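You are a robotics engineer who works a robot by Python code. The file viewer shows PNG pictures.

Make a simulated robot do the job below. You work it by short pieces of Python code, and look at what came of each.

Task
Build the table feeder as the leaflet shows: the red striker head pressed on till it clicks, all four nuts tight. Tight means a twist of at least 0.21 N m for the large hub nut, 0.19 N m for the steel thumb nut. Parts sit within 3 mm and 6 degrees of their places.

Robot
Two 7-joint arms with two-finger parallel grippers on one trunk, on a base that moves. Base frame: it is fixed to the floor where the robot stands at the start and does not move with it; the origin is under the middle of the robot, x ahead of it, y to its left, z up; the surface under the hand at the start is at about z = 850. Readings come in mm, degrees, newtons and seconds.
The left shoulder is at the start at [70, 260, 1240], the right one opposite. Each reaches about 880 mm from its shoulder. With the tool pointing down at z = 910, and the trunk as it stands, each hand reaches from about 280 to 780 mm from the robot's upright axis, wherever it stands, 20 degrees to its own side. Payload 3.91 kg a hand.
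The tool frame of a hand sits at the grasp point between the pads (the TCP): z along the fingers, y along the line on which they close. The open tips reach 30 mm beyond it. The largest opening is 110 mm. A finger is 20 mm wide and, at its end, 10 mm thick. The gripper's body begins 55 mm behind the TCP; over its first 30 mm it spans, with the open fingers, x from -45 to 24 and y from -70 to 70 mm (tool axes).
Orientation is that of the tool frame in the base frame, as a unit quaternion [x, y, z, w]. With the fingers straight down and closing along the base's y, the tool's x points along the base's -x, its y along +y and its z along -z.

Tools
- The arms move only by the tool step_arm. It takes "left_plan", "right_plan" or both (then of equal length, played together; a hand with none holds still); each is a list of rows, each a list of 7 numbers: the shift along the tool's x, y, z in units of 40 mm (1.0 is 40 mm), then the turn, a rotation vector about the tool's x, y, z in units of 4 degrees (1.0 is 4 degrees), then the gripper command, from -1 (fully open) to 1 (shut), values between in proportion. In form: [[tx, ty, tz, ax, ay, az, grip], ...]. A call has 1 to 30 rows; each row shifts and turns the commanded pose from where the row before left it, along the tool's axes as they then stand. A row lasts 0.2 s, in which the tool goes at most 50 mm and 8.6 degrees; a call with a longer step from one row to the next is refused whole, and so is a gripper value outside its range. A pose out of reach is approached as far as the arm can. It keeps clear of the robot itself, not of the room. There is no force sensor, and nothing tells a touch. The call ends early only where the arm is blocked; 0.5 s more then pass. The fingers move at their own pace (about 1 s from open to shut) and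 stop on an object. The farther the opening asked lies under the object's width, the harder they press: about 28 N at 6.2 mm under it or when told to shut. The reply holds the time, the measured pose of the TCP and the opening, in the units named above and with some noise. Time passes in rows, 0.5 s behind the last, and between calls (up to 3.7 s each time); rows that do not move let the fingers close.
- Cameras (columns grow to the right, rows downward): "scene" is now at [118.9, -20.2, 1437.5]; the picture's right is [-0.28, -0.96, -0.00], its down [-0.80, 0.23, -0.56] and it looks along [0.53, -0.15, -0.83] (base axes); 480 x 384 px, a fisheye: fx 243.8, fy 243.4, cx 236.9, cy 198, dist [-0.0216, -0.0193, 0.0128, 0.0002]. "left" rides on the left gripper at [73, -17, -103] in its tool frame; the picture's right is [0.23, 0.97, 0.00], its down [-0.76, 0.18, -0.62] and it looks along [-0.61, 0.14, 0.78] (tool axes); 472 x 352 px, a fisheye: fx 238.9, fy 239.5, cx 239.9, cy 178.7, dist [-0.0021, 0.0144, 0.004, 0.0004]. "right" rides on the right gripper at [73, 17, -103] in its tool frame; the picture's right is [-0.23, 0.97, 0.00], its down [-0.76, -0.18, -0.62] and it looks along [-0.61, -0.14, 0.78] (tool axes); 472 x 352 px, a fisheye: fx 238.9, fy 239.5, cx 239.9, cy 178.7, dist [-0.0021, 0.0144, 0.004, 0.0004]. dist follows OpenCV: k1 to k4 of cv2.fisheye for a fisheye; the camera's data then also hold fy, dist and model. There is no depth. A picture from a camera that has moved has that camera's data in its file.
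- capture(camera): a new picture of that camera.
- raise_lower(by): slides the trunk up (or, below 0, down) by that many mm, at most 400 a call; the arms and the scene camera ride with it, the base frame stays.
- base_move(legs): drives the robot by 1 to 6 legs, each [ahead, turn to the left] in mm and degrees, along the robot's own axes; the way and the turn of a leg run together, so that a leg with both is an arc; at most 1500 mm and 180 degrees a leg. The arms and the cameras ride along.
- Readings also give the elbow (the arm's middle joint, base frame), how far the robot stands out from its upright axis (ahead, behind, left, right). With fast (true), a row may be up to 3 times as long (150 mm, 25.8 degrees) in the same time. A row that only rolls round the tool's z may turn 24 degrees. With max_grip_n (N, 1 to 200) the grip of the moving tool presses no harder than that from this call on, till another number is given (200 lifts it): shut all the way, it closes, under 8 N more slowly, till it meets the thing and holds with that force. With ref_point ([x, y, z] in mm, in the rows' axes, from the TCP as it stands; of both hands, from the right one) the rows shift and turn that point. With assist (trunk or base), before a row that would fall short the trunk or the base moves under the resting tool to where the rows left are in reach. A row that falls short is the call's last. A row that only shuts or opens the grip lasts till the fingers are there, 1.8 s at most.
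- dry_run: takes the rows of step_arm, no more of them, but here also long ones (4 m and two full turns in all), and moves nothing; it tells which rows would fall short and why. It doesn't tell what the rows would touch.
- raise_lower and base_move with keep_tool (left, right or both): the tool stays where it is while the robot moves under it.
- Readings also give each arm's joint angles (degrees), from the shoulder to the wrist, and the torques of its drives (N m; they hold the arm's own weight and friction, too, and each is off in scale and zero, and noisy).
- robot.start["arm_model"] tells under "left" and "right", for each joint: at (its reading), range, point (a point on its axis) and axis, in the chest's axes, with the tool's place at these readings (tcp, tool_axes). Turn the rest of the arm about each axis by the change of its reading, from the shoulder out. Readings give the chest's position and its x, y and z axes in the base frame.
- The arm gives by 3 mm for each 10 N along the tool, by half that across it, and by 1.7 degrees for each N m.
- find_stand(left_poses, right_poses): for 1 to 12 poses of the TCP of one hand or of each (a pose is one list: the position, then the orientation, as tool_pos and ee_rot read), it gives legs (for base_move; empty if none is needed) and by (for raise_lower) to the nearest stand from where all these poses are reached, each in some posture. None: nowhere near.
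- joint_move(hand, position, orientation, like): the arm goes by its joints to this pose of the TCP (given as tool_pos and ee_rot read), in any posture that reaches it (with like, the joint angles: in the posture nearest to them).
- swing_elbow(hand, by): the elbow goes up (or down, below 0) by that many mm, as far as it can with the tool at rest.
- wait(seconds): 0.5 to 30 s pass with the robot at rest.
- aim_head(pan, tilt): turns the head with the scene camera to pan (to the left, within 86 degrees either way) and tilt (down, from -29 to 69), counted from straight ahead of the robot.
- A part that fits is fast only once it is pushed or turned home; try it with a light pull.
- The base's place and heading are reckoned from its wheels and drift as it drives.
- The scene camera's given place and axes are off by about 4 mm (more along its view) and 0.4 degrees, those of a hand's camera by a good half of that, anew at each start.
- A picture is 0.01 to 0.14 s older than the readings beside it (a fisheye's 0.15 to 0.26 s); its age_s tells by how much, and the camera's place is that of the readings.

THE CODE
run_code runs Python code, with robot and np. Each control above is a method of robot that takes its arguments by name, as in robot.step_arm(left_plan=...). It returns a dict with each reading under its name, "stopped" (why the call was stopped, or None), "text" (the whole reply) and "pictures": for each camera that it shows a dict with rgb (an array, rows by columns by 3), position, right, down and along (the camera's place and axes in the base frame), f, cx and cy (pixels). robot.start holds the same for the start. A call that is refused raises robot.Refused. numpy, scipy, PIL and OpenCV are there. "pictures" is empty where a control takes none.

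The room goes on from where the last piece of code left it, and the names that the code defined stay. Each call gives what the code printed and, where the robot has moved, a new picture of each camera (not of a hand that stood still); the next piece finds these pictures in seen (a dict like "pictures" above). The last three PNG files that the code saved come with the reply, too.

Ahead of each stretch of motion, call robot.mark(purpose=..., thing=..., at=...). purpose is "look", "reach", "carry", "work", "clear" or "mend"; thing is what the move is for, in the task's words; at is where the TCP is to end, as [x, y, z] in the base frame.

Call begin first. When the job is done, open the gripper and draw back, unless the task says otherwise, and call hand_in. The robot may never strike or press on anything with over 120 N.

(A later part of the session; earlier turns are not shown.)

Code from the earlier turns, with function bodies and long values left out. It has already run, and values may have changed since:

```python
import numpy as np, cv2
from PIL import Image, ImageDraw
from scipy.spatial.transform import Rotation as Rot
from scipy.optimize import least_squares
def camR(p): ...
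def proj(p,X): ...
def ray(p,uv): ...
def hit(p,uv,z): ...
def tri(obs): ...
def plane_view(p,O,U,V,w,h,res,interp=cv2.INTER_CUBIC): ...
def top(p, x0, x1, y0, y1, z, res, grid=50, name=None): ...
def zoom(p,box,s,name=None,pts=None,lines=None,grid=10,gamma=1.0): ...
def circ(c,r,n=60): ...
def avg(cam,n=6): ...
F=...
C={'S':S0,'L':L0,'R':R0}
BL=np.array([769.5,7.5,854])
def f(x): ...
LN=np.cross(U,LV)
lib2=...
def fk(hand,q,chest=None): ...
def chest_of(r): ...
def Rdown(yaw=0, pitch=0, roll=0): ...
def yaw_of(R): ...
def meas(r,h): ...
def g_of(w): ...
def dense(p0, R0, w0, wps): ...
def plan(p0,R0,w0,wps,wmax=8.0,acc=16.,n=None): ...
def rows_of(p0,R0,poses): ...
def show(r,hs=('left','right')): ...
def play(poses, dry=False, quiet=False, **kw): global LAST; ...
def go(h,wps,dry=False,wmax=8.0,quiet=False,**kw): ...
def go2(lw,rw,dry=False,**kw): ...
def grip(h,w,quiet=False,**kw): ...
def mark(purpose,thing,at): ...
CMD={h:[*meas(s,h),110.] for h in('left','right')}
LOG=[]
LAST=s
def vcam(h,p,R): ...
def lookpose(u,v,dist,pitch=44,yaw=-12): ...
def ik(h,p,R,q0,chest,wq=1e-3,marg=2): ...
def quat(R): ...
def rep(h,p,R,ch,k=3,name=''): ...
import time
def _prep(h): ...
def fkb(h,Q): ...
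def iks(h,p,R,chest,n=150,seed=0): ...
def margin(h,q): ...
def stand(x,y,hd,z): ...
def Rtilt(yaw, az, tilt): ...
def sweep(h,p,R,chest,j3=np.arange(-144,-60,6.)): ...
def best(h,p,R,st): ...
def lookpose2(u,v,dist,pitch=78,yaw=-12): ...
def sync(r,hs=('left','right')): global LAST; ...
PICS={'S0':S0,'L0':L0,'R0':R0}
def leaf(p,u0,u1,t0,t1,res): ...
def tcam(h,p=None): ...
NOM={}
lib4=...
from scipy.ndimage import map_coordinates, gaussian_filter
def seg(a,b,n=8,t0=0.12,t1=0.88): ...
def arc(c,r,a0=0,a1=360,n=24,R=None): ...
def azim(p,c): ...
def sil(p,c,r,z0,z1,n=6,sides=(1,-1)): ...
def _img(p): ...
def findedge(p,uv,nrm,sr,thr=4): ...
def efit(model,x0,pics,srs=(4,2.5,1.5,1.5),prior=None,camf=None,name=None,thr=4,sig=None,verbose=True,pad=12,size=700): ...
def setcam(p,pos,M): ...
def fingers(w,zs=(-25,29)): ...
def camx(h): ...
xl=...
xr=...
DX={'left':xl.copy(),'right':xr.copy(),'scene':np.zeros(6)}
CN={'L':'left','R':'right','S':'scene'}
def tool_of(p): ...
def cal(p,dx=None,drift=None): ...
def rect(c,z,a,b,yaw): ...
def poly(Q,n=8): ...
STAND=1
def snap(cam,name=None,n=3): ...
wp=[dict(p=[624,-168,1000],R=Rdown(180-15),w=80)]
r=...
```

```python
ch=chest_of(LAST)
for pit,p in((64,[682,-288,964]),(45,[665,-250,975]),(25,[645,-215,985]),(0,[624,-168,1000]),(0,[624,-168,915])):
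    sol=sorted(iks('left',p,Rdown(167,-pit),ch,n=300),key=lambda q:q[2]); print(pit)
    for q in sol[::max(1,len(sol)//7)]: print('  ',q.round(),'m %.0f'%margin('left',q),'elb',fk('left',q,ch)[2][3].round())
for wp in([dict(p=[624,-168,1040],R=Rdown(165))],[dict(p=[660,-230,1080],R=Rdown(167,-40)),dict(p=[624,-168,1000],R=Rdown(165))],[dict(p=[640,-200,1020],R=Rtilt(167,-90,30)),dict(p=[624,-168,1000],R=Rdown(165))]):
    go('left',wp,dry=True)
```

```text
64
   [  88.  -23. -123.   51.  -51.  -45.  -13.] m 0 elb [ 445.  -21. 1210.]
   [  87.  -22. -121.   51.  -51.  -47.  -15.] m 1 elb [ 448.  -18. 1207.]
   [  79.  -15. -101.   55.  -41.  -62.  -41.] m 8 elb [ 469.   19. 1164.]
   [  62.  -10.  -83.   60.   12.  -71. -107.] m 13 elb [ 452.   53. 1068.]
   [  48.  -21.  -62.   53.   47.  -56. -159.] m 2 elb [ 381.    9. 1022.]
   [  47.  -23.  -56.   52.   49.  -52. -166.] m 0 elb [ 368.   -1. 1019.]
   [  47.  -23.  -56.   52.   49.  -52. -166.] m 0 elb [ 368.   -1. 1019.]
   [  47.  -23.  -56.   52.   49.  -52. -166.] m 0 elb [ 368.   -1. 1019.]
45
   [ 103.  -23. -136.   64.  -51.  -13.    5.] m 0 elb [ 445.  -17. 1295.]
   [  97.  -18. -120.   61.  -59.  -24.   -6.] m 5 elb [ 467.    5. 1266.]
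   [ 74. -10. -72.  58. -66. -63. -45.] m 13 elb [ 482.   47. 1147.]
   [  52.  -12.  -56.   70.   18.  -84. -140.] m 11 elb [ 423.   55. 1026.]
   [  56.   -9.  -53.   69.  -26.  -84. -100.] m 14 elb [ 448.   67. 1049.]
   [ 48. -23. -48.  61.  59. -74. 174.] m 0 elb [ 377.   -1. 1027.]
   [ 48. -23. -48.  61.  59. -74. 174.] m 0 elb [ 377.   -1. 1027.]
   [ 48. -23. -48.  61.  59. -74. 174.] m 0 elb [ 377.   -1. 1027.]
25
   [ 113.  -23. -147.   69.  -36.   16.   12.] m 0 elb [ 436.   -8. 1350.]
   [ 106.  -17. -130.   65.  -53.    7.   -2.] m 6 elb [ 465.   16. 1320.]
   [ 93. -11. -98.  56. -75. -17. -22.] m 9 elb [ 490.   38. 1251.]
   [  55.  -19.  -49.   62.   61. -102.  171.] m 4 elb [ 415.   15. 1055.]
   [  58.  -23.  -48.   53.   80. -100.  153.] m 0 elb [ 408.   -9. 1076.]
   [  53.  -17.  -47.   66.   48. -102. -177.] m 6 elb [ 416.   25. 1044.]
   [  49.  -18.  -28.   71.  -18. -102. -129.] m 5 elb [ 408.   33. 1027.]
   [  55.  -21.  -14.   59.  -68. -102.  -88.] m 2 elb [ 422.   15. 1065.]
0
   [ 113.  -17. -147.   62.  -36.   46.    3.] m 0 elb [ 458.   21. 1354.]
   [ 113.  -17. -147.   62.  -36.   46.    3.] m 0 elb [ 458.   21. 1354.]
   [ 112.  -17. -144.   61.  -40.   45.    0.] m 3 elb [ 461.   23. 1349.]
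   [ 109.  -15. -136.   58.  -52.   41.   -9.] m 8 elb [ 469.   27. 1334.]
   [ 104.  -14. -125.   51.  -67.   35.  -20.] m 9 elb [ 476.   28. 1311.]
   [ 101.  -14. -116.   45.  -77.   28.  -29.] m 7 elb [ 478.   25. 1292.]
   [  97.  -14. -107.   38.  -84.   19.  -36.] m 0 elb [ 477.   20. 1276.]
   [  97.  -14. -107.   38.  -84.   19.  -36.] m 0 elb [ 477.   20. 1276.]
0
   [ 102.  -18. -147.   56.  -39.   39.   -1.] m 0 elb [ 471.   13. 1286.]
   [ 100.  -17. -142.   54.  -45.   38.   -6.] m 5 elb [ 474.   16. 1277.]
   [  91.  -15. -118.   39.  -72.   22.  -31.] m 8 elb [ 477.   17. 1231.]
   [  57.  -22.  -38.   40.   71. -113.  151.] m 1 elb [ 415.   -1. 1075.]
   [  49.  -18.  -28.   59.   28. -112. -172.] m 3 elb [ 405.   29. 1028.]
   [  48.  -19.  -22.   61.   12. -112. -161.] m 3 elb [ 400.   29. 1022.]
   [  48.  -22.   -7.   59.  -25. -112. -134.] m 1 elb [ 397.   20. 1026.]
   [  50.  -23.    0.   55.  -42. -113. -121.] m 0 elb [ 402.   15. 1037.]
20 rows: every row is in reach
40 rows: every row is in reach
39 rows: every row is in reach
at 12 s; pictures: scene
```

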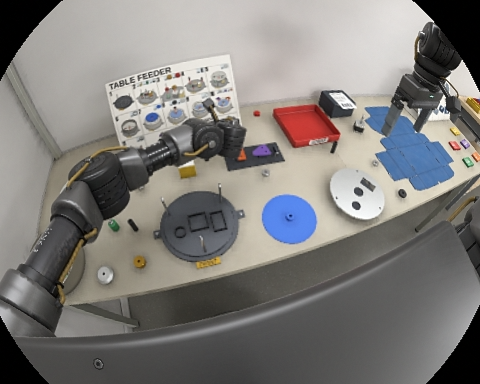

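```python
pl=plan(*CMD['left'],[dict(p=[624,-168,1000],R=Rdown(165))]); print(np.round(rows_of(CMD['left'][0],CMD['left'][1],pl),2))
r=go('left',[dict(p=[624,-168,1040],R=Rdown(165))],dry=True); print({k:v for k,v in r.items() if k!='pictures'})
q0=np.array(LAST['left_joint angles']); q1=sweep('left',[624,-168,1000],Rdown(165),ch)[0]; print(q1.round())
for t in np.linspace(0,1,9):
    P,T,pts,_=fk('left',q0+(q1-q0)*t,ch); tips=[P+T@np.array(x) for x in[(10,65,30),(10,-65,30),(-10,65,30),(-10,-65,30),(100,-17,-103)]]
    print(P.round(),'low',round(min(x[2] for x in tips)),'leaf',round(min((x-BL)@LN for x in tips)))
```

```text
[[-0.   -0.06 -0.05 -0.01 -0.37  0.02 -1.  ]
 [-0.01 -0.13 -0.11 -0.02 -0.79  0.03 -1.  ]
 [-0.01 -0.14 -0.12 -0.02 -0.86  0.04 -1.  ]
 [-0.02 -0.14 -0.12 -0.02 -0.86  0.04 -1.  ]
 [-0.03 -0.14 -0.12 -0.02 -0.86  0.04 -1.  ]
 [-0.04 -0.14 -0.11 -0.02 -0.86  0.04 -1.  ]
 [-0.04 -0.14 -0.11 -0.02 -0.86  0.04 -1.  ]
 [-0.05 -0.14 -0.11 -0.02 -0.86  0.04 -1.  ]
 [-0.06 -0.14 -0.11 -0.02 -0.86  0.04 -1.  ]
 [-0.06 -0.14 -0.1  -0.02 -0.86  0.04 -1.  ]
 [-0.07 -0.14 -0.1  -0.02 -0.86  0.04 -1.  ]
 [-0.08 -0.14 -0.1  -0.02 -0.86  0.04 -1.  ]
 [-0.08 -0.14 -0.09 -0.02 -0.86  0.04 -1.  ]
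 [-0.09 -0.14 -0.09 -0.02 -0.86  0.04 -1.  ]
 [-0.09 -0.14 -0.08 -0.02 -0.86  0.04 -1.  ]
 [-0.1  -0.14 -0.07 -0.02 -0.86  0.04 -1.  ]
 [-0.1  -0.14 -0.07 -0.02 -0.86  0.04 -1.  ]
 [-0.11 -0.14 -0.06 -0.02 -0.86  0.04 -1.  ]
 [-0.1  -0.13 -0.05 -0.02 -0.79  0.03 -1.  ]
 [-0.05 -0.06 -0.02 -0.01 -0.37  0.02 -1.  ]]
20 rows: every row is in reach
{'stopped': None, 'text': 'every row is in reach', 'every row is in reach': ''}
[ 102.  -14. -120.   47.  -73.   31.  -27.]
[ 680. -288.  962.] low 940 leaf 45
[ 678. -309.  959.] low 936 leaf 33
[ 673. -317.  953.] low 927 leaf 26
[ 666. -312.  945.] low 917 leaf 23
[ 660. -295.  941.] low 909 leaf 28
[ 654. -268.  942.] low 909 leaf 40
[ 646. -235.  952.] low 918 leaf 62
[ 637. -200.  972.] low 939 leaf 95
[ 624. -168. 1000.] low 970 leaf 127
at 12 s; pictures: scene
```

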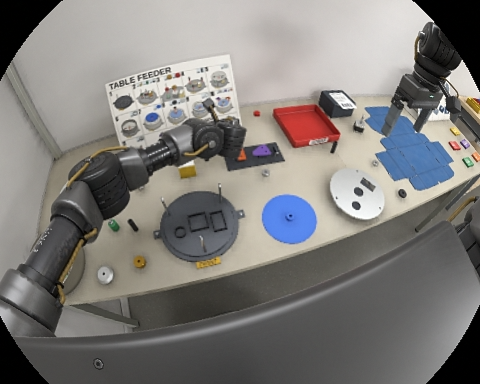

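```python
lib2=lib2.replace("v=np.r_[3,vm];","v=np.r_[3.,vm].astype(float);"); open('lib2.py','w').write(lib2)
_c,_l,_la=CMD,LOG,LAST; exec(lib2); CMD,LOG,LAST=_c,_l,_la
def jsim(h,p,R,like=None,n=9):
    ch=chest_of(LAST); q0=np.array(LAST[h+'_joint angles']); q1=sweep(h,p,R,ch)[0] if like is None else ik(h,np.array(p,float),R,like,ch)[0]
    print('from',q0.round(),'to',q1.round()); out=[]
    for t in np.linspace(0,1,n):
        P,T,pts,_=fk(h,q0+(q1-q0)*t,ch); tips=[P+T@np.array(x) for x in[(10,65,30),(10,-65,30),(-10,65,30),(-10,-65,30),(100,0,-103)]]
        out.append((P.round().tolist(),round(min(x[2] for x in tips)),round(min((x-BL)@LN for x in tips))))
    print(out); return q1,min(o[1] for o in out),min(o[2] for o in out)
def jmove(h,p,R,like):
    r=robot.joint_move(hand=h,position=[float(x) for x in p],orientation=quat(R),like=[float(x) for x in like])
    global LAST
    LAST=r; LOG.append({k:v for k,v in r.items() if k!='pictures'}); CMD[h][0]=np.array(p,float); CMD[h][1]=R; show(r,[h]); return r
wp=[dict(p=[660,-235,1025],R=Rdown(167,-55),w=80)]
r=go('left',wp,dry=True)
if 'every row' in r['text']:
    mark('reach','yellow block',[624,-168,915]); r=go('left',wp)
    q1,low,lf=jsim('left',[624,-168,1000],Rdown(165))
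    if low>935 and lf>35:
        jmove('left',[624,-168,1000],Rdown(165),q1)
        p=snap('left','L4'); zoom(p,(0,0,472,260),3,'a.png')
```

```text
5 rows: every row is in reach
t 13.6 stopped None chest [30.1, -4.3, 1240.3]
left [ 659.3 -235.8 1025.1] err [-0.7 -0.8  0.1] [ 0.01 -0.04 -0.2 ] yaw 166.8 w 79.8 
   q [62.5, -5.2, -58.5, 77.7, -46.6, -85.8, -74.2] tq [19.4, -6.21, 6.04, 4.1, 1.09, -0.31, -0.07] elb [474.4, 85.5, 1079.3]
from [ 62.  -5. -58.  78. -47. -86. -74.] to [ 102.  -14. -120.   48.  -73.   31.  -27.]
[([660.0, -236.0, 1025.0], 1000, 101), ([641.0, -279.0, 1013.0], 985, 92), ([622.0, -304.0, 994.0], 964, 87), ([608.0, -309.0, 973.0], 940, 83), ([601.0, -297.0, 955.0], 920, 81), ([601.0, -272.0, 946.0], 909, 83), ([607.0, -238.0, 950.0], 914, 92), ([616.0, -201.0, 968.0], 934, 110), ([624.0, -168.0, 1000.0], 970, 127)]
at 14 s; pictures: scene, left
```

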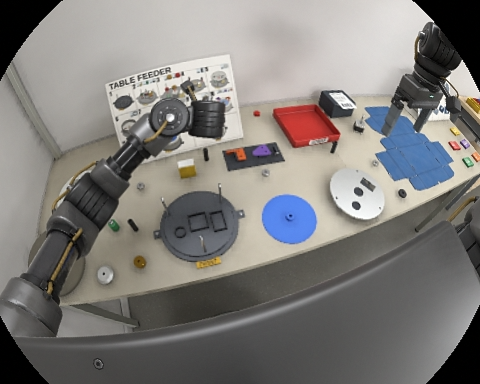

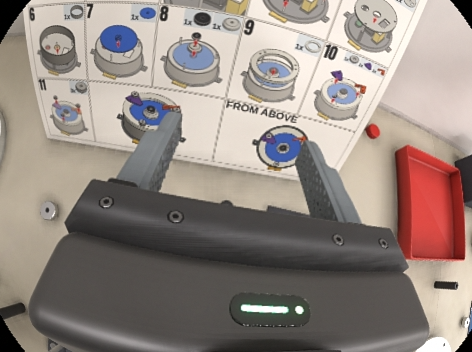

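```python
p=snap('left','L3b')
ch=chest_of(LAST)
sol=sorted(iks('left',CMD['left'][0],CMD['left'][1],ch,n=600),key=lambda q:fk('left',q,ch)[2][3][2])
for q in sol[::max(1,len(sol)//25)]: print('  ',q.round(),'m %.0f'%margin('left',q),'elb',fk('left',q,ch)[2][3].round())
for z in(1000,1040,1070):
    jsim('left',[624,-168,z],Rdown(165))
Image.fromarray(leaf(p,0,250,110,304,0.18)).save('a.png')
```

```text
L3b tool by cam [ 658.72 -236.26 1025.02] -cmd [-1.28 -1.26  0.02] [ 0.1  -0.06 -0.23]
   [ 47. -23. -50.  70.  75. -68. 158.] m 0 elb [ 374.   -0. 1024.]
   [ 47. -23. -50.  70.  75. -68. 158.] m 0 elb [ 374.   -0. 1024.]
   [ 47. -23. -50.  70.  75. -68. 158.] m 0 elb [ 374.   -0. 1024.]
   [ 47. -23. -50.  70.  75. -68. 158.] m 0 elb [ 374.   -0. 1024.]
   [ 47. -23. -50.  70.  75. -68. 158.] m 0 elb [ 375.    0. 1024.]
   [ 47. -22. -51.  70.  75. -68. 159.] m 1 elb [ 377.    2. 1024.]
   [ 48. -22. -52.  70.  75. -70. 160.] m 1 elb [ 381.    5. 1025.]
   [ 51. -18. -59.  71.  72. -76. 170.] m 5 elb [ 402.   23. 1029.]
   [ 51. -17. -60.  71.  71. -77. 172.] m 6 elb [ 405.   26. 1030.]
   [ 52. -16. -62.  72.  70. -78. 174.] m 7 elb [ 409.   30. 1031.]
   [  55.  -10.  -68.   76.   53.  -85. -163.] m 13 elb [ 438.   62. 1039.]
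   [  57.   -5.  -67.   81.   24.  -88. -135.] m 18 elb [ 456.   88. 1045.]
   [  57.   -4.  -64.   82.    3.  -88. -118.] m 19 elb [ 463.   96. 1049.]
   [  58.   -4.  -62.   82.  -13.  -88. -105.] m 19 elb [ 467.   97. 1055.]
   [ 60.  -4. -59.  80. -32. -87. -88.] m 19 elb [ 472.   93. 1067.]
   [ 66.  -6. -60.  74. -61. -83. -58.] m 17 elb [ 483.   77. 1105.]
   [ 71.  -7. -66.  72. -71. -77. -43.] m 13 elb [ 490.   69. 1134.]
   [ 72.  -7. -67.  71. -71. -77. -42.] m 13 elb [ 491.   68. 1137.]
   [ 73.  -7. -68.  71. -72. -76. -40.] m 12 elb [ 492.   67. 1142.]
   [ 86.  -9. -91.  70. -74. -57. -17.] m 10 elb [ 498.   52. 1216.]
   [  93.  -11. -103.   72.  -71.  -47.   -8.] m 12 elb [ 492.   40. 1255.]
   [ 102.  -15. -118.   73.  -65.  -36.    2.] m 8 elb [ 474.   20. 1297.]
   [ 106.  -19. -127.   75.  -60.  -29.    9.] m 4 elb [ 458.    5. 1320.]
   [ 110.  -23. -136.   76.  -54.  -23.   15.] m 0 elb [ 438.  -13. 1339.]
   [ 111.  -23. -137.   76.  -54.  -23.   16.] m 0 elb [ 436.  -14. 1340.]
   [ 111.  -23. -137.   76.  -54.  -23.   16.] m 0 elb [ 436.  -14. 1340.]
from [ 62.  -5. -58.  78. -47. -86. -74.] to [ 102.  -14. -120.   48.  -73.   31.  -27.]
[([660.0, -236.0, 1025.0], 1000, 101), ([641.0, -279.0, 1013.0], 985, 92), ([622.0, -304.0, 994.0], 964, 87), ([608.0, -309.0, 973.0], 940, 83), ([601.0, -297.0, 955.0], 920, 81), ([601.0, -272.0, 946.0], 909, 83), ([607.0, -238.0, 950.0], 914, 92), ([616.0, -201.0, 968.0], 934, 110), ([624.0, -168.0, 1000.0], 970, 127)]
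from [ 62.  -5. -58.  78. -47. -86. -74.] to [ 106.  -14. -120.   48.  -75.   34.  -28.]
[([660.0, -236.0, 1025.0], 1000, 101), ([642.0, -281.0, 1018.0], 990, 93), ([623.0, -306.0, 1003.0], 972, 89), ([609.0, -311.0, 985.0], 952, 86), ([603.0, -298.0, 971.0], 936, 86), ([604.0, -271.0, 967.0], 931, 90), ([611.0, -237.0, 977.0], 942, 102), ([618.0, -200.0, 1001.0], 968, 124), ([624.0, -168.0, 1040.0], 1010, 147)]
from [ 62.  -5. -58.  78. -47. -86. -74.] to [ 112.  -15. -126.   51.  -70.   42.  -24.]
[([660.0, -236.0, 1025.0], 1000, 101), ([639.0, -287.0, 1023.0], 994, 96), ([617.0, -316.0, 1011.0], 980, 95), ([602.0, -322.0, 996.0], 962, 94), ([595.0, -308.0, 984.0], 947, 95), ([598.0, -280.0, 982.0], 944, 99), ([607.0, -243.0, 995.0], 959, 111), ([617.0, -203.0, 1025.0], 991, 135), ([624.0, -168.0, 1070.0], 1040, 162)]
at 14 s; pictures: a.png
```

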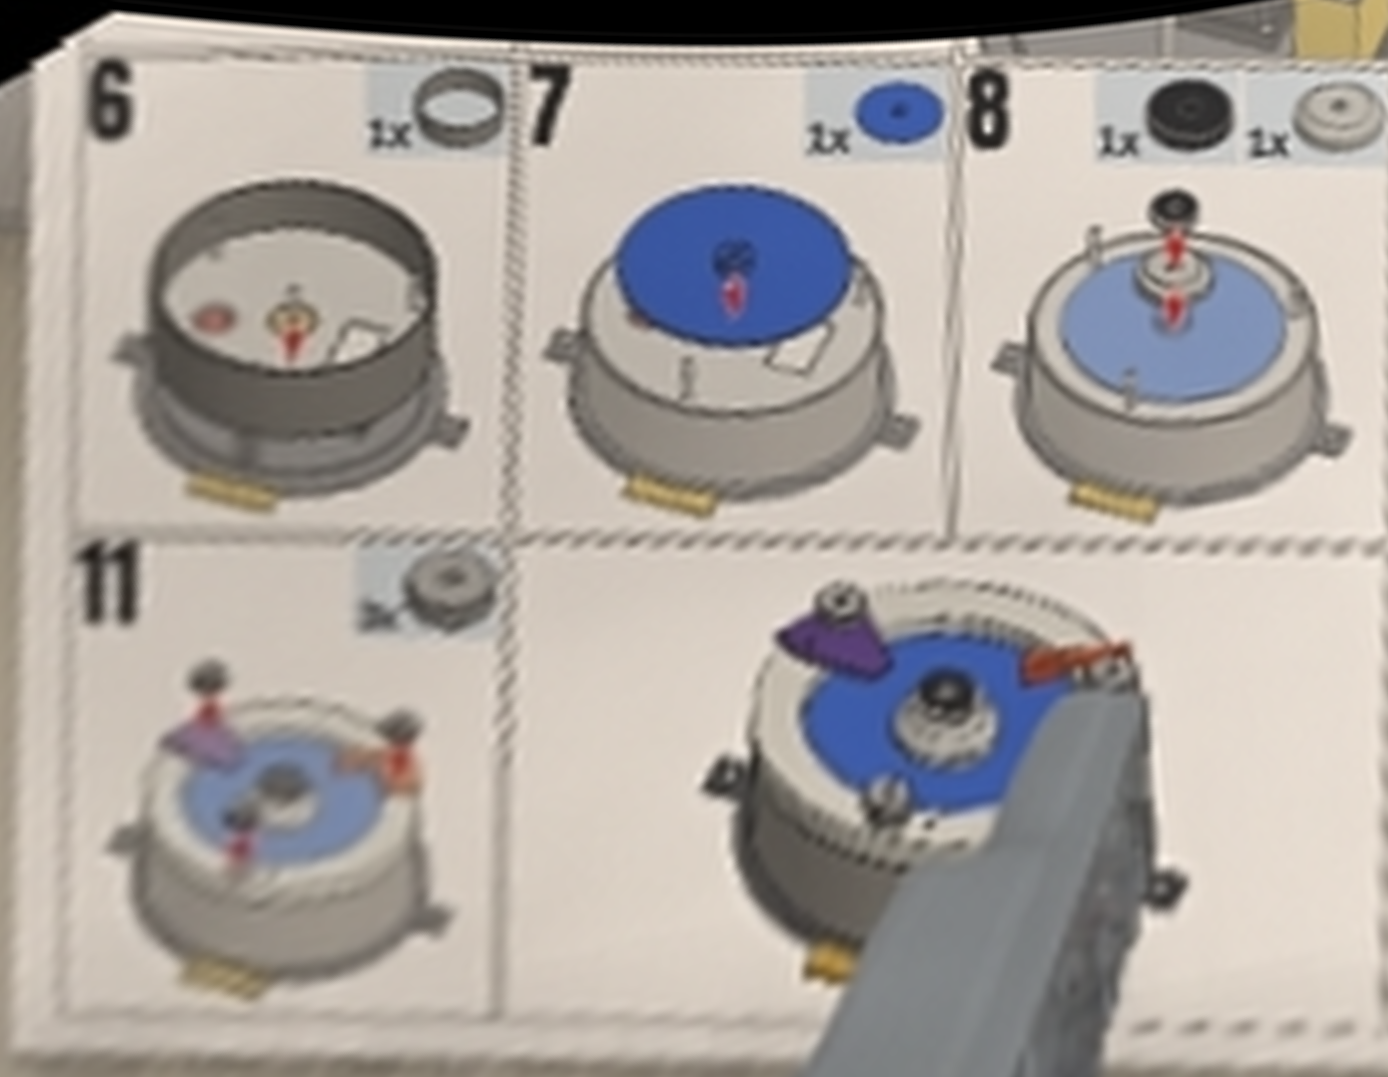

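```python
r=robot.swing_elbow(hand='left',by=200); LAST=r; show(r,['left'])
wp=[dict(p=[624,-168,990],R=Rdown(165),w=80)]
r=go('left',wp,dry=True)
if 'every row' in r['text']:
    r=go('left',wp)
    p=snap('left','L4'); zoom(p,(0,0,472,260),3,'a.png')
```

```text
t 15.7 stopped None chest [29.0, -3.9, 1244.0]
left [ 659.3 -236.3 1025.1] err [-0.7 -1.3  0.1] [ 0.05 -0.05 -0.05] yaw 167.0 w 79.8 
   q [98.1, -13.4, -112.6, 72.3, -67.3, -40.4, -1.9] tq [19.72, 1.63, 6.75, -2.6, -0.04, -0.7, -0.12] elb [482.0, 26.0, 1280.0]
10 rows: every row is in reach
t 18.2 stopped None chest [29.9, -4.4, 1237.8]
left [ 624.6 -168.4  989.6] err [ 0.6 -0.4 -0.4] [-0.34  0.04  0.18] yaw 165.2 w 79.8 
   q [100.6, -13.4, -118.5, 47.2, -73.1, 28.6, -27.9] tq [21.07, 1.14, 3.99, -2.94, 0.01, 0.02, -0.1] elb [483.8, 26.6, 1293.9]
L4 tool by cam [ 623.22 -168.24  991.41] -cmd [-0.78 -0.24  1.41] [-0.4   0.09  0.08]
at 18 s; pictures: scene, left, a.png
```

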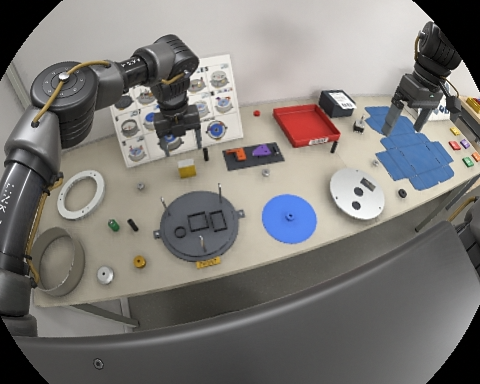

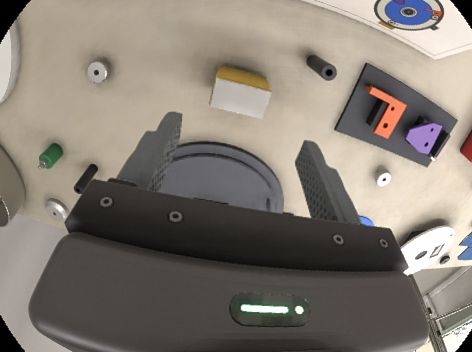

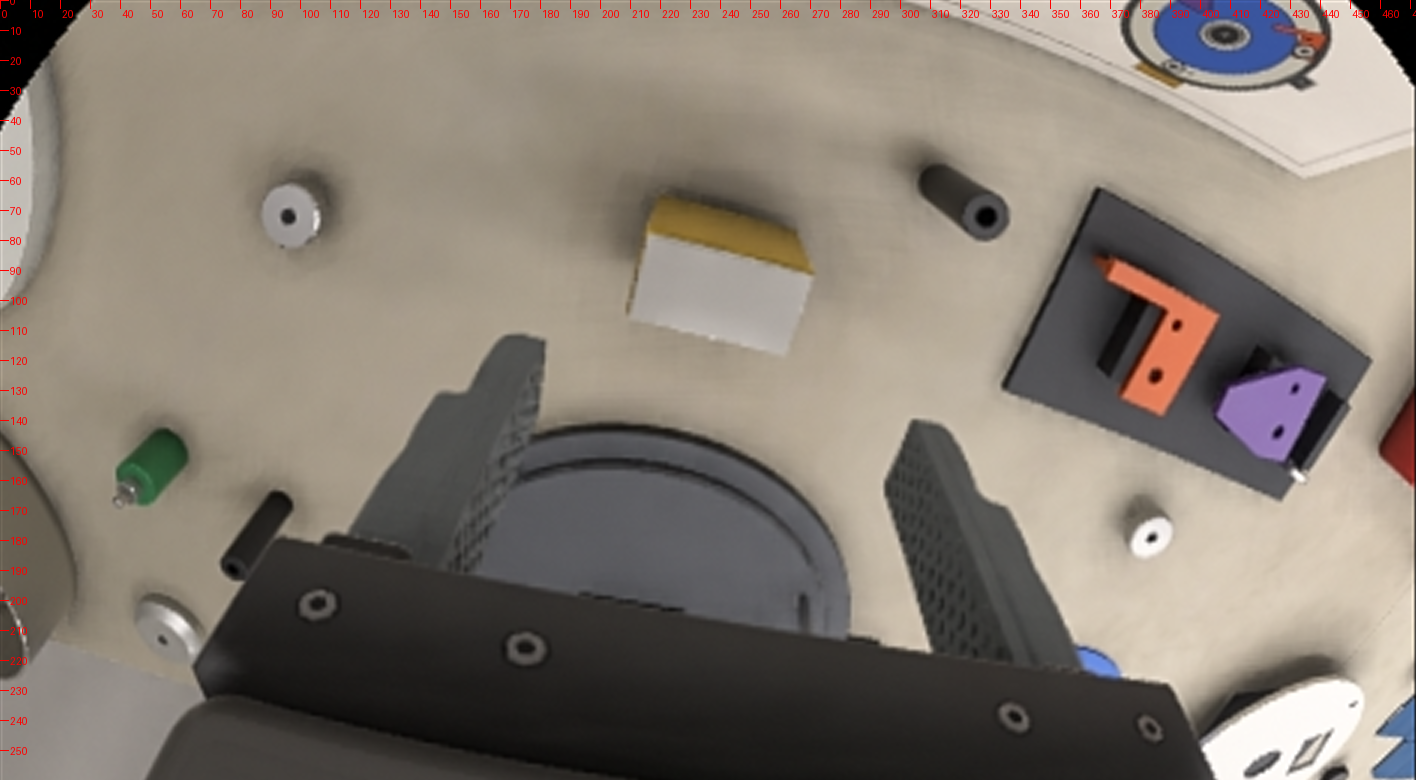

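```python
lib5=r'''
def blob(p,uv,r,dark=True,it=4):
    g=_img(p).mean(2)*(1 if dark else -1); c=np.array(uv,float)
    o=np.arange(-r*1.3,r*1.3+.01,0.25); A,B=np.meshgrid(o,o); D=np.hypot(A,B)
    for i in range(it):
        v=map_coordinates(g,[c[1]+B,c[0]+A],order=1,mode='nearest')
        ring=np.percentile(v[(D>r*0.85)&(D<r*1.15)],30); lo=v[D<r*0.8].min()
        w=np.clip((ring-v)-0.35*(ring-lo),0,None)*(D<r)
        if w.sum()<1e-6: return c,0
        c=c+[(w*A).sum()/w.sum(),(w*B).sum()/w.sum()]
    return c,ring-lo
def sheet(items,name,s=10,h=11,cols=7):
    tiles=[]
    for p,uv,lab in items:
        im=zoom(p,(uv[0]-h,uv[1]-h,uv[0]+h+1,uv[1]+h+1),s,grid=0,gamma=0.8).crop((0,0,2*h*s,2*h*s)); d=ImageDraw.Draw(im)
        d.line([(h*s-6,h*s),(h*s+6,h*s)],fill=(255,0,255)); d.line([(h*s,h*s-6),(h*s,h*s+6)],fill=(255,0,255)); d.text((2,2),lab,fill=(255,0,0)); tiles.append(np.array(im))
    while len(tiles)%cols: tiles.append(tiles[0]*0)
    Image.fromarray(np.vstack([np.hstack(tiles[i:i+cols]) for i in range(0,len(tiles),cols)])).save(name)
'''
open('lib5.py','w').write(lib5); exec(lib5)
OBS=[]
for k,v in F.items():
    if k in('ringC','red','mtip','soltip','sp3top','footL','footR','footF','sp1top'): continue
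    for c,uv in v.items(): OBS.append([c+'0',k,np.array(uv,float),0.5])
for k,uv in dict(nut1=(288,216),sp2=(986,215),nut2=(1151,537),matFL=(1098,187),matFR=(1372,360),matNR=(1282,500),matNL=(1003,386),leafBR=(1303,179),cone=(162,639),deckB=(1353,705),orP=(1176,325),orR=(1156,376),puP=(1295,388),puR=(1277,432)).items():
    OBS.append(['L4',k,np.array(uv)/3.,0.5])
for k,uv in dict(orR=(116,87.3),orP=(115,95),puR=(90.3,76),puP=(90.3,84.3)).items(): OBS.append(['L0',k,np.array(uv),.5])
for k,uv in dict(orR=(319.4,157.4),puR=(282.6,155.5),puP=(284,164)).items(): OBS.append(['R0',k,np.array(uv),.5])
holes=['brass','cone','nut1','nut2','nut3','bluehub','deckA','deckB','deckC','black','ringA','ringB','sp2','orP','orR','puP','puR']
DX={'left':np.zeros(6),'right':np.zeros(6),'scene':np.zeros(6)}
names=sorted({o[1] for o in OBS}); PT={}
for n in names:
    ob=[(PICS[o[0]],o[2]) for o in OBS if o[1]==n]
    PT[n]=tri(ob)[0] if len(ob)>1 else hit(*ob[0],900)
items=[]
for o in OBS:
    if o[1] in holes:
        r_=3.5 if o[0]=='L4' else 2.3
        c,con=blob(PICS[o[0]],o[2],r_)
        if np.linalg.norm(c-o[2])<1 and con>12: o[2]=c; o[3]=0.25
NEW=[]
for k in('S1','L1','R1','L3b'):
    for n in holes:
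        uv=proj(PICS[k],PT[n]); 
        if not(5<uv[0]<465 and 5<uv[1]<(300 if k=='S1' else 230)): continue
        c,con=blob(PICS[k],uv,3.2); c,con=blob(PICS[k],c,2.3)
        if con>15: NEW.append([k,n,c,0.25]); items.append((PICS[k],c,'%d %s %s'%(len(NEW)-1,k,n)))
sheet(items,'a.png',s=8,cols=8)
```

```text
at 18 s; pictures: a.png
```

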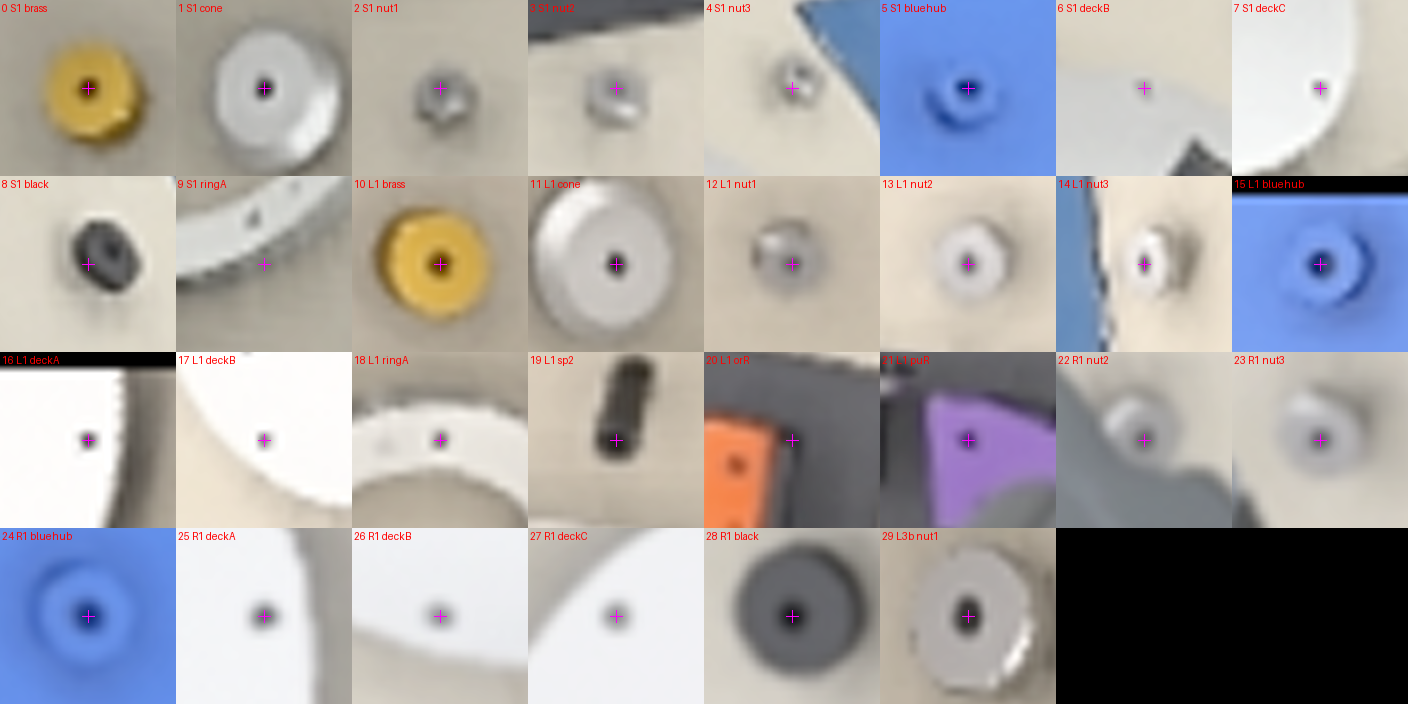

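```python
OBS+=[o for i,o in enumerate(NEW) if i not in(4,8,9,20,19,2)]
def fingobs(k,dx,zs=(-25,29)):
    p=PICS[k]; h=p['cam']; c=camx(h)(dx,p,0); E=fingers(p.get('w',110.1),zs); P=np.vstack([e[0] for e in E]); T=np.vstack([e[1] for e in E])
    uv=proj(c,P); d=proj(c,P+.1*T)-uv; d/=np.linalg.norm(d,axis=1)[:,None]; n=np.stack([-d[:,1],d[:,0]],1)
    e,ok=findedge(p,uv,n,2,10); return (k,P[ok],e[ok],n[ok])
FO=[fingobs('L3',xl),fingobs('L4',xl),fingobs('L3b',xl),fingobs('R0',xr),fingobs('R1',xr)]
DRIFT={0:np.zeros(3),1:np.zeros(3)}; REF=1
def ba(jit=(0.2,0.03),fw=0.5,verbose=True):
    global DX,PT,JIT,FG
    names=sorted({o[1] for o in OBS}); ks=sorted({o[0] for o in OBS}); st=[k for k in DRIFT if k!=REF]
    for n in names:
        if n not in PT:
            ob=[(cal(PICS[o[0]]),o[2]) for o in OBS if o[1]==n]; PT[n]=tri(ob)[0] if len(ob)>1 else hit(*ob[0],900)
    by={k:([names.index(o[1]) for o in OBS if o[0]==k],np.array([o[2] for o in OBS if o[0]==k]),np.array([o[3] for o in OBS if o[0]==k])) for k in ks}
    P0_=np.array([PT[n] for n in names])
    x0=np.r_[DX['left'],DX['right'],DX['scene'],np.zeros(3),np.concatenate([DRIFT[k] for k in st]),np.zeros(6*len(ks)),P0_.ravel()]
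    def un(x):
        D=dict(left=x[:6],right=x[6:12],scene=x[12:18]); fg=x[18:21]; i=21; dr={REF:np.zeros(3)}
        for k in st: dr[k]=x[i:i+3]; i+=3
        J=x[i:i+6*len(ks)].reshape(-1,6); return D,fg,dr,J,x[i+6*len(ks):].reshape(-1,3)
    def res(x,parts=False):
        D,fg,dr,J,X=un(x); r=[];pp={}
        for j,k in enumerate(ks):
            p=PICS[k]; c=cal(p,D[p['cam']],dr[p['stand']]); c=setcam(c,c['position']+J[j,:3],Rot.from_rotvec(np.radians(J[j,3:])).as_matrix()@camR(c))
            e=proj(c,X[by[k][0]])-by[k][1]; pp[k]=e; r.append((e/by[k][2][:,None]).ravel())
        for k,P,e,n in FO:
            h=PICS[k]['cam']; Q=P+np.c_[np.sign(P[:,0])*fg[0],np.sign(P[:,1])*fg[1],np.full(len(P),fg[2])]
            q=((proj(camx(h)(D[h],PICS[k],0),Q)-e)*n).sum(1); pp['f'+k]=q; r.append(q/fw)
        if parts: return pp
        r+=[D['left']/[2.5,2.5,2.5,.3,.3,.3],D['right']/[2.5,2.5,2.5,.3,.3,.3],D['scene']/[4,4,6,.4,.4,.4],fg/[.3,.3,.5],(J/np.repeat(jit,3)).ravel(),((X-P0_)/200).ravel()]+[dr[k]/[4,4,.4] for k in st]
        return np.concatenate(r)
    o=least_squares(res,x0,loss='soft_l1',f_scale=1.5,max_nfev=25); D,FG,dr,J,X=un(o.x)
    sd=np.sqrt(np.diag(np.linalg.inv(o.jac.T@o.jac)))
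    DX={k:v.copy() for k,v in D.items()}; DRIFT.update(dr); PT.update({n:X[i] for i,n in enumerate(names)}); JIT=dict(zip(ks,J))
    if verbose:
        for i,k in enumerate(('left','right','scene')): print(k,DX[k].round(2),'sd',sd[6*i:6*i+6].round(2))
        print('finger',FG.round(2),'drift',{k:v.round(2).tolist() for k,v in dr.items()},'cost',round(o.cost,1))
        pp=res(o.x,True); print({k:round(float(np.sqrt(np.mean(v**2))),2) for k,v in pp.items()})
        for k in ks:
            for i,e in zip(by[k][0],pp[k]):
                if np.abs(e).max()>1: print('  big',k,names[i],e.round(1))
t=time.time(); ba(); print(time.time()-t)
for n in PT: print(n,PT[n].round(1))
print({k:v.round(2).tolist() for k,v in JIT.items()})
```

```text
left [-0.31 -2.09 -4.83 -0.13 -0.02 -0.4 ] sd [0.33 0.17 0.65 0.04 0.06 0.05]
right [ 2.43 -2.31  2.58 -0.3  -0.31 -0.34] sd [0.34 0.22 0.69 0.07 0.1  0.06]
scene [ 0.38  1.62  5.45 -0.03  0.01  0.12] sd [1.55 1.91 0.93 0.16 0.12 0.07]
finger [-0.34  0.28 -1.79] drift {1: [0.0, 0.0, 0.0], 0: [0.02, 0.05, -0.2]} cost 89.8
{'L0': 0.24, 'L1': 0.15, 'L3b': 0.36, 'L4': 0.24, 'R0': 0.14, 'R1': 0.07, 'S0': 0.28, 'S1': 0.05, 'fL3': 0.16, 'fL4': 0.27, 'fL3b': 0.54, 'fR0': 0.32, 'fR1': 0.31}
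  big L4 matNR [-1.1 -0. ]
3.381441831588745
black [ 193.8 -747.1  868.2]
bluehub [ 342.7 -343.8  865.7]
boltL [482.   -6.9 860.3]
boltR [ 422.7 -233.4  858.5]
brass [427.6  67.4 869.1]
cone [441.2 177.2 865.9]
deckA [ 311.2 -491.8  879.7]
deckB [ 348.2 -634.4  880.9]
deckC [ 206.  -595.2  881.1]
leafBL [766.    5.2 860.5]
leafBR [ 679.6 -402.6  857. ]
matFL [ 659.6 -305.6  855.5]
matFR [ 603.6 -487.   855.8]
matNL [ 575.3 -280.3  854.1]
matNR [ 518.4 -460.9  855.5]
nut1 [661.8 -16.1 867. ]
nut2 [ 504.7 -372.4  866.3]
nut3 [ 343.  -756.3  867.5]
orP [ 614.7 -341.5  873.4]
orR [ 592.8 -337.9  873.7]
puP [ 592.3 -418.3  873.6]
puR [ 569.9 -418.2  873.8]
ringA [667.6 192.4 872.5]
ringB [792.9 121.3 875.7]
sp2 [ 654.  -244.9  900.4]
tipF [370.  -98.3 953.6]
tipL [513.  -59.  954.6]
tipR [ 475.3 -201.7  954.1]
{'L0': [0.06, -0.1, 0.12, -0.05, -0.02, 0.01], 'L1': [-0.02, 0.25, 0.02, 0.08, 0.01, -0.0], 'L3b': [-0.04, -0.12, -0.09, -0.02, 0.01, 0.0], 'L4': [-0.05, -0.02, 0.02, 0.01, 0.0, 0.01], 'R0': [-0.05, 0.09, 0.01, 0.01, 0.02, -0.0], 'R1': [0.12, -0.0, -0.02, 0.0, -0.02, -0.0], 'S0': [-0.0, 0.01, -0.0, 0.0, -0.0, 0.0], 'S1': [-0.0, -0.01, -0.01, -0.0, 0.0, -0.0]}
at 18 s; pictures: none, as the robot has not moved
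```

```python
def W(k):
    p=PICS[k] if isinstance(k,str) else k; return cal(p,None,DRIFT[p['stand']])
def boxedges(p,c,z0,z1,a,b,yaw,n=8,bottom=True):
    T=rect(c,z1,a,b,yaw); B=rect(c,z0,a,b,yaw); E=poly(T,n); return E,T,B
def mbat(x,p,i):
    T=rect(x[:2],x[2],x[3],x[4],x[5]); B=rect(x[:2],x[6],x[3],x[4],x[5]); E=poly(T,10)
    if i==0: E+=[seg(B[3],B[0],10),seg(B[3],T[3],5)]
    else: E+=[seg(B[1],B[2],6)]
    return E
pp=[W('L4'),W('L1'),W('S1'),W('L0')]
for uv in[(647,233),(815,274),(786,356),(628,315)]: print(hit(pp[0],np.array(uv)/3,907).round(1))
xb=efit(mbat,[628,-171,907,28,48,-14.5,852],pp,name='a.png',size=380,srs=(3,2,1.5,1.2))
```

```text
[ 649.6 -148.7  907. ]
[ 636.6 -194.4  907. ]
[ 611.3 -186.8  907. ]
[ 625.7 -141.7  907. ]
fit [ 629.32 -168.13  904.26   26.67   47.46  -16.77  852.8 ] sd [0.09 0.1  0.25 0.17 0.2  0.38 0.59] n [54, 36, 46, 46] mad 0.20
at 18 s; pictures: a.png
```

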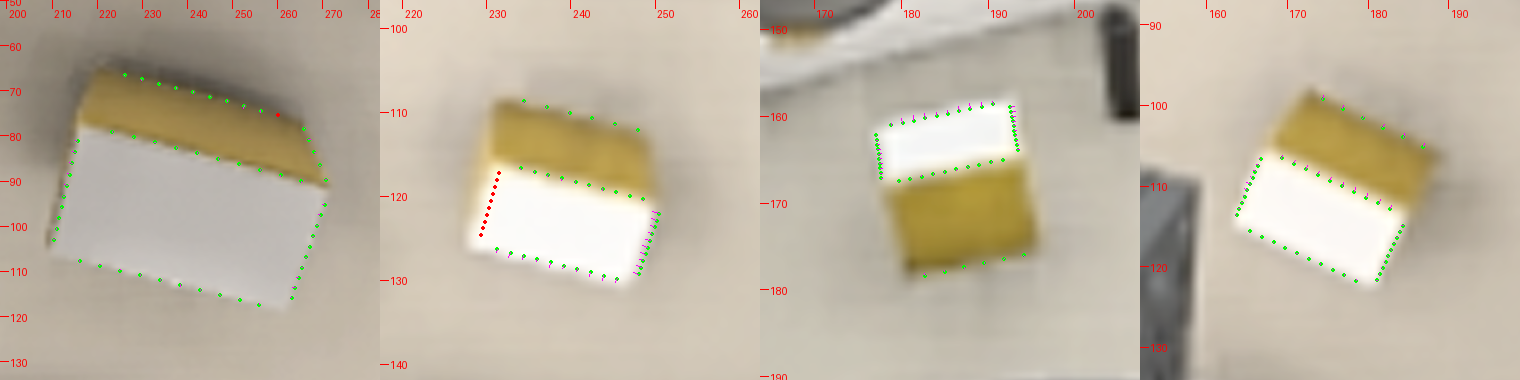

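```python
tips=np.array([PT['tipF'],PT['tipL'],PT['tipR']]); BC=tips.mean(0)[:2]
ang=[np.degrees(np.arctan2(*(t[:2]-BC)[::-1])) for t in tips]; print(BC,ang,[np.linalg.norm(t[:2]-BC) for t in tips])
BY=np.mean([ang[0]-180,ang[1]-60,ang[2]+60]); print(BY,(PT['boltL']+PT['boltR'])/2,np.degrees(np.arctan2(*(PT['boltL']-PT['boltR'])[1::-1]))-90)
def B2W(X,Y,z):
    a=np.radians(BY); return np.array([BC[0]+X*np.cos(a)-Y*np.sin(a),BC[1]+X*np.sin(a)+Y*np.cos(a),z])
def W2B(p):
    a=np.radians(BY); d=np.array(p[:2])-BC; return np.array([d[0]*np.cos(a)+d[1]*np.sin(a),-d[0]*np.sin(a)+d[1]*np.cos(a)])
def ltop(p,c,yaw,z,hw,res,grid=10,gamma=0.8):
    a=np.radians(yaw); ex=np.array([np.cos(a),np.sin(a),0]); ey=np.array([-np.sin(a),np.cos(a),0])
    im=plane_view(p,np.array([c[0],c[1],z])+ex*hw+ey*hw,-ey,-ex,2*hw,2*hw,res); im=(255*(im/255.)**gamma).astype(np.uint8)
    im=Image.fromarray(im); d=ImageDraw.Draw(im,'RGBA')
    if grid:
      for x in np.arange(-(hw//grid)*grid,hw,grid):
        v=(hw-x)/res; al=90 if x==0 else 35
        d.line([(0,v),(im.width,v)],fill=(0,255,255,al)); d.text((2,v),str(int(x)),fill=(255,0,0)); d.line([(v,0),(v,im.height)],fill=(0,255,255,al)); d.text((v+1,2),str(int(x)),fill=(255,0,0))
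    return np.array(im)
Image.fromarray(np.vstack([np.hstack([ltop(W(k),BC,BY,868,115,0.33,20) for k in ks]) for ks in(('L0','R0'),('S0','L1'))])).save('a.png')
```

```text
[ 452.75060169 -119.67593232] [np.float64(165.50368660471662), np.float64(45.20503153190853), np.float64(-74.64211462148882)] [np.float64(85.50232402823114), np.float64(85.49628437638069), np.float64(85.11305603968549)]
-14.644465494954554 [ 452.33150626 -120.14536742  859.40579901] -14.662423672465493
at 18 s; pictures: a.png
```

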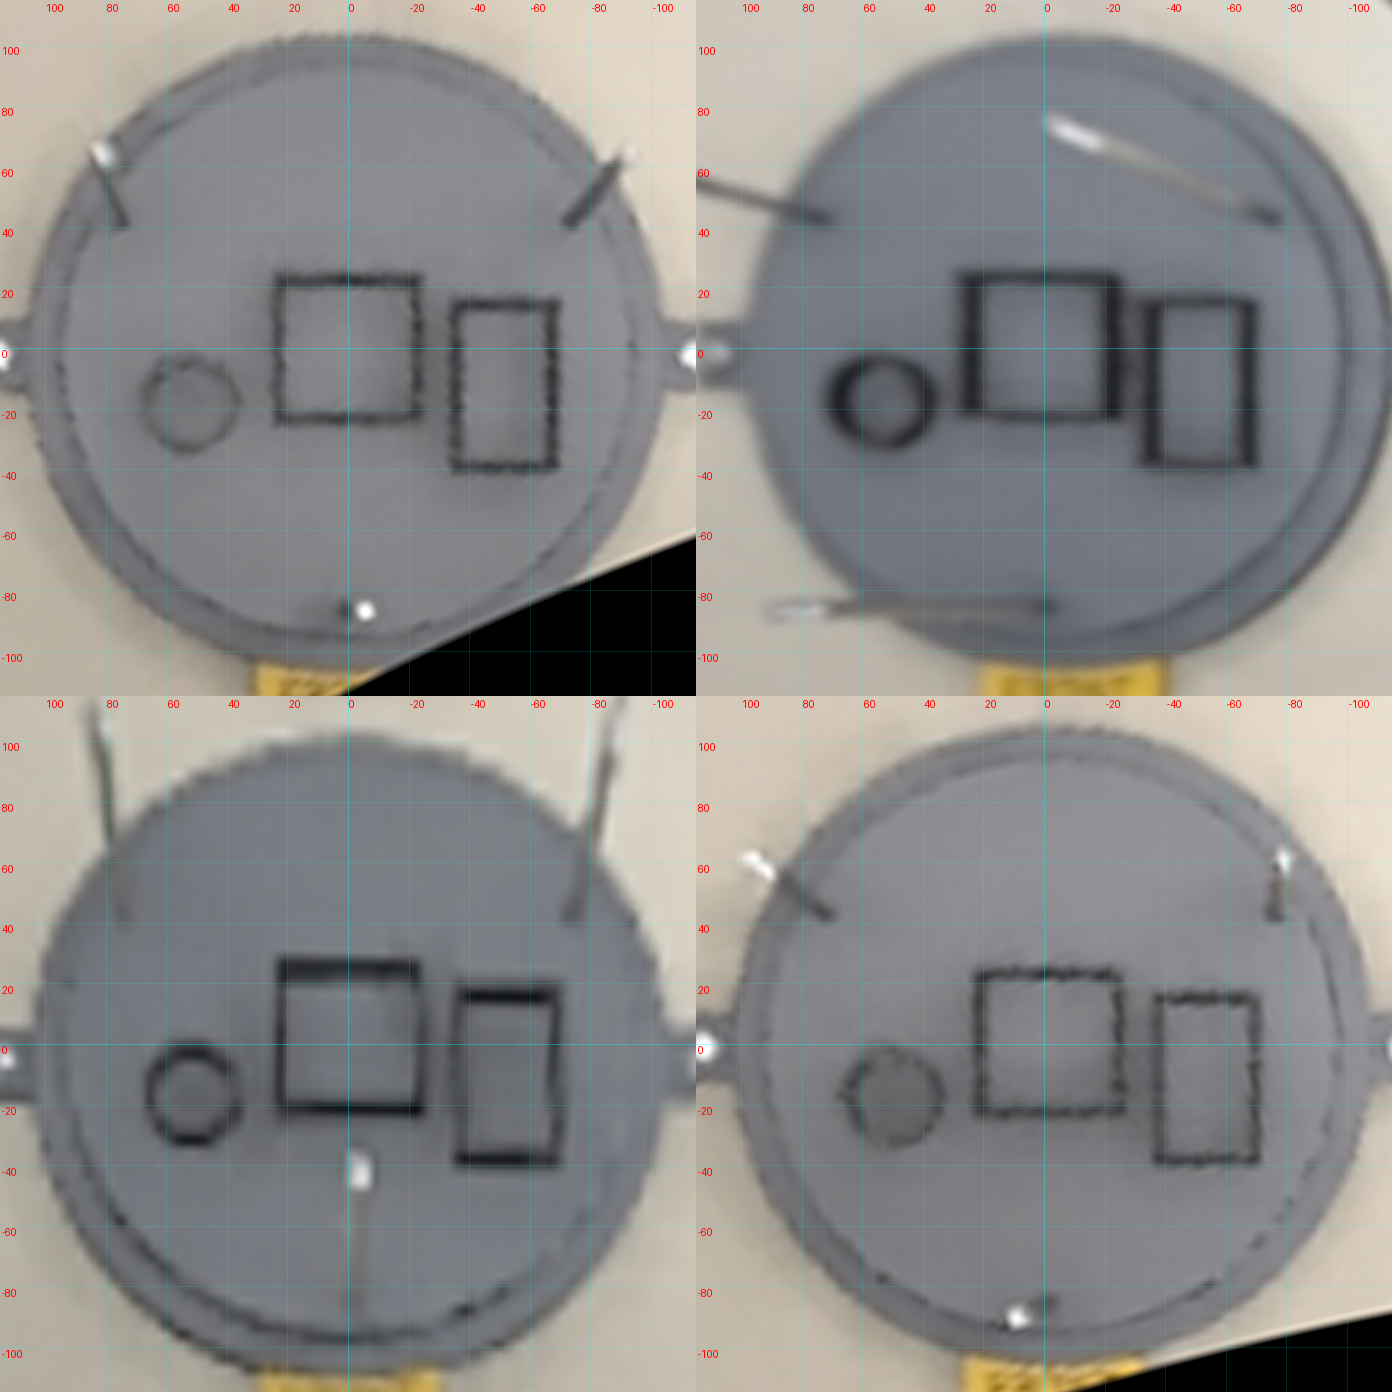

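```python
mark('reach','yellow block',[629.3,-168.1,913])
r=go('left',[dict(p=[629.5,-168.1,950],R=Rdown(163.2),w=66,b=15),dict(p=[629.5,-168.1,912.5],v=25)])
p=snap('left','L5')
pp=[W('L5'),W('L4')]
def mbat2(x,p,i):
    T=rect(x[:2],x[2],x[3],x[4],x[5]); B=rect(x[:2],x[6],x[3],x[4],x[5]); return poly(T,10)+[seg(B[3],B[0],10),seg(B[3],T[3],5)]
xb2=efit(mbat2,xb,pp,name='a.png',size=600,srs=(3,2,1.5,1.2))
```

```text
t 19.5 stopped None chest [30.0, -4.6, 1237.8]
left [ 629.7 -168.4  912.3] err [ 0.2 -0.3 -0.2] [0.   0.   0.25] yaw 163.4 w 65.9 
   q [92.2, -16.2, -124.3, 40.0, -67.5, 27.5, -30.8] tq [21.87, -0.21, 3.86, -2.47, 0.0, -0.11, -0.08] elb [476.5, 12.5, 1236.0]
L5 tool by cam [ 628.49 -167.95  913.23] -cmd [-1.01  0.15  0.73] [ 0.08 -0.06  0.24]
fit [ 626.96 -168.04  897.55   27.52   49.29  -16.61  842.24] sd [0.28 0.05 0.59 0.22 0.23 0.28 0.73] n [42, 54] mad 0.18
at 20 s; pictures: scene, left, a.png
```

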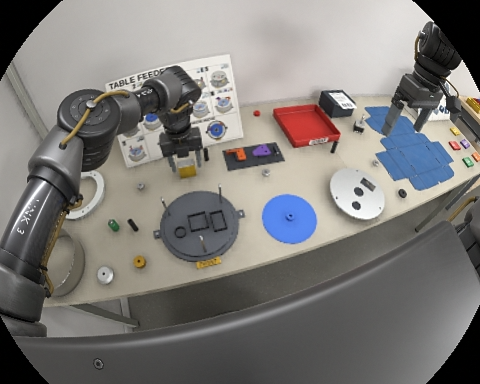

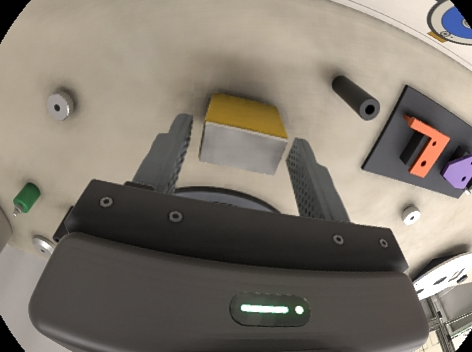

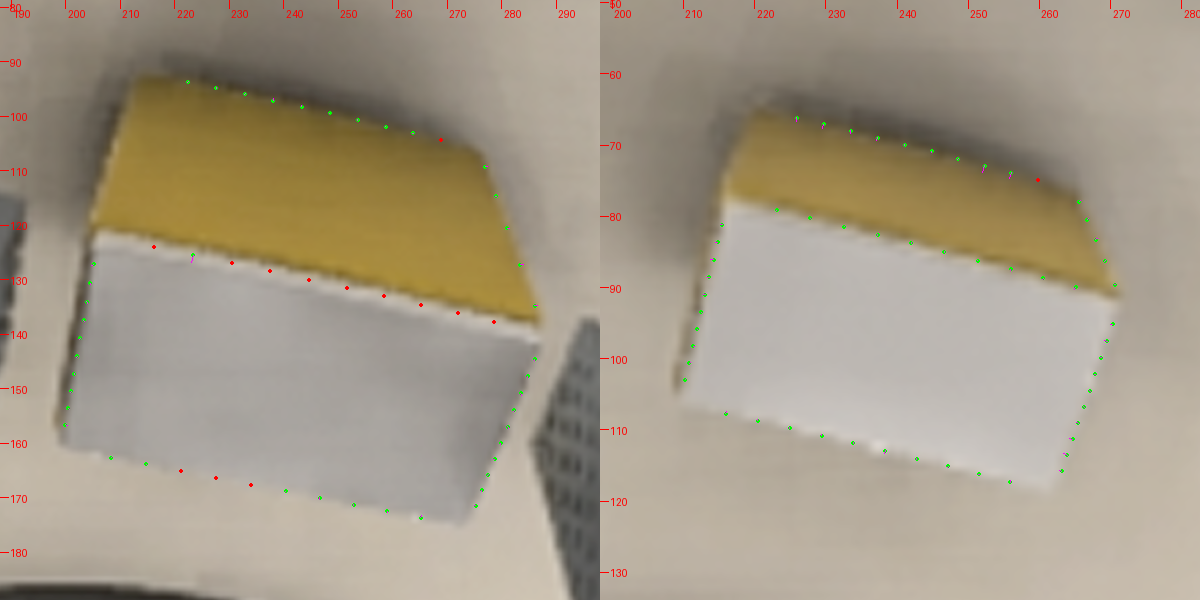

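```python
old=PICS['L5']; p=snap('left','L5'); print(old['position'],p['position'],old['age_s'],p['age_s'])
print(np.abs(old['rgb'].astype(float)-p['rgb']).mean(), np.abs(seen['left']['rgb'].astype(float)-p['rgb']).mean(), np.abs(LAST['pictures']['left']['rgb'].astype(float)-p['rgb']).mean(), LAST['pictures']['left']['position'])
def addobs(k,names,r=4,sig=0.25,name='b.png',show_=True):
    items=[];out=[]
    for n in names:
        uv=proj(W(k),PT[n]); c,con=blob(PICS[k],uv,r+1); c,con=blob(PICS[k],c,r)
        print(n,uv.round(1),(c-uv).round(2),round(con)); out.append([k,n,c,sig]); items.append((PICS[k],c,n))
    if show_: sheet(items,name,s=8,cols=min(8,len(items)))
    return out
N5=addobs('L5',['nut1','nut2','sp2','orP','orR','puP','puR','cone'])
zoom(W('L5'),(0,0,472,260),3,'a.png',pts=[PT[n] for n in('matFL','matNL','nut1','sp2','orP','orR','nut2')])
```

```text
L5 tool by cam [ 628.49 -167.95  913.23] -cmd [-1.01  0.15  0.73] [ 0.08 -0.06  0.24]
[ 703.2 -172.6 1016.3] [ 703.2 -172.6 1016.3] 0.196 0.196
Traceback (most recent call last):
  File "code31", line 3, in <module>
    print(np.abs(old['rgb'].astype(float)-p['rgb']).mean(), np.abs(seen['left']['rgb'].astype(float)-p['rgb']).mean(), np.abs(LAST['pictures']['left']['rgb'].astype(float)-p['rgb']).mean(), LAST['pictures']['left']['position'])
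                                                                                                                              ~~~~~~~~~~~~~~~~^^^^^^^^
KeyError: 'left'
at 20 s; pictures: none, as the robot has not moved
```

```python
print(np.abs(old['rgb'].astype(float)-p['rgb']).mean(), np.abs(seen['left']['rgb'].astype(float)-p['rgb']).mean(),seen['left']['age_s'],LAST['pictures'].keys())
def addobs(k,names,r=4,sig=0.25,name='b.png',show_=True):
    items=[];out=[]
    for n in names:
        uv=proj(W(k),PT[n]); c,con=blob(PICS[k],uv,r+1); c,con=blob(PICS[k],c,r)
        print(n,uv.round(1),(c-uv).round(2),round(con)); out.append([k,n,c,sig]); items.append((PICS[k],c,n))
    if show_: sheet(items,name,s=8,cols=min(8,len(items)))
    return out
N5=addobs('L5',['nut1','nut2','sp2','orP','orR','puP','puR','cone'])
zoom(W('L5'),(0,0,472,260),3,'a.png',pts=[PT[n] for n in('matFL','matNL','nut1','sp2','orP','orR','nut2')])
```

```text
1.8303640215716488 5.529671048407807 0.196 dict_keys([])
nut1 [ 55.2 109.4] [ 1.44 -1.97] 95
nut2 [412.8 219.8] [-1.02 -2.15] 157
sp2 [370.3 111.1] [-0.87 -1.98] 14
orP [434.8 145.3] [-0.95 -2.09] 133
orR [424.2 165.4] [-1.16 -2.26] 137
puP [472.7 164.4] [ 2.54 -1.49] 84
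puR [464.2 180.6] [6.41 2.78] 6
cone [ 41.7 251.8] [ 0.59 -1.33] 62
at 20 s; pictures: b.png, a.png
```

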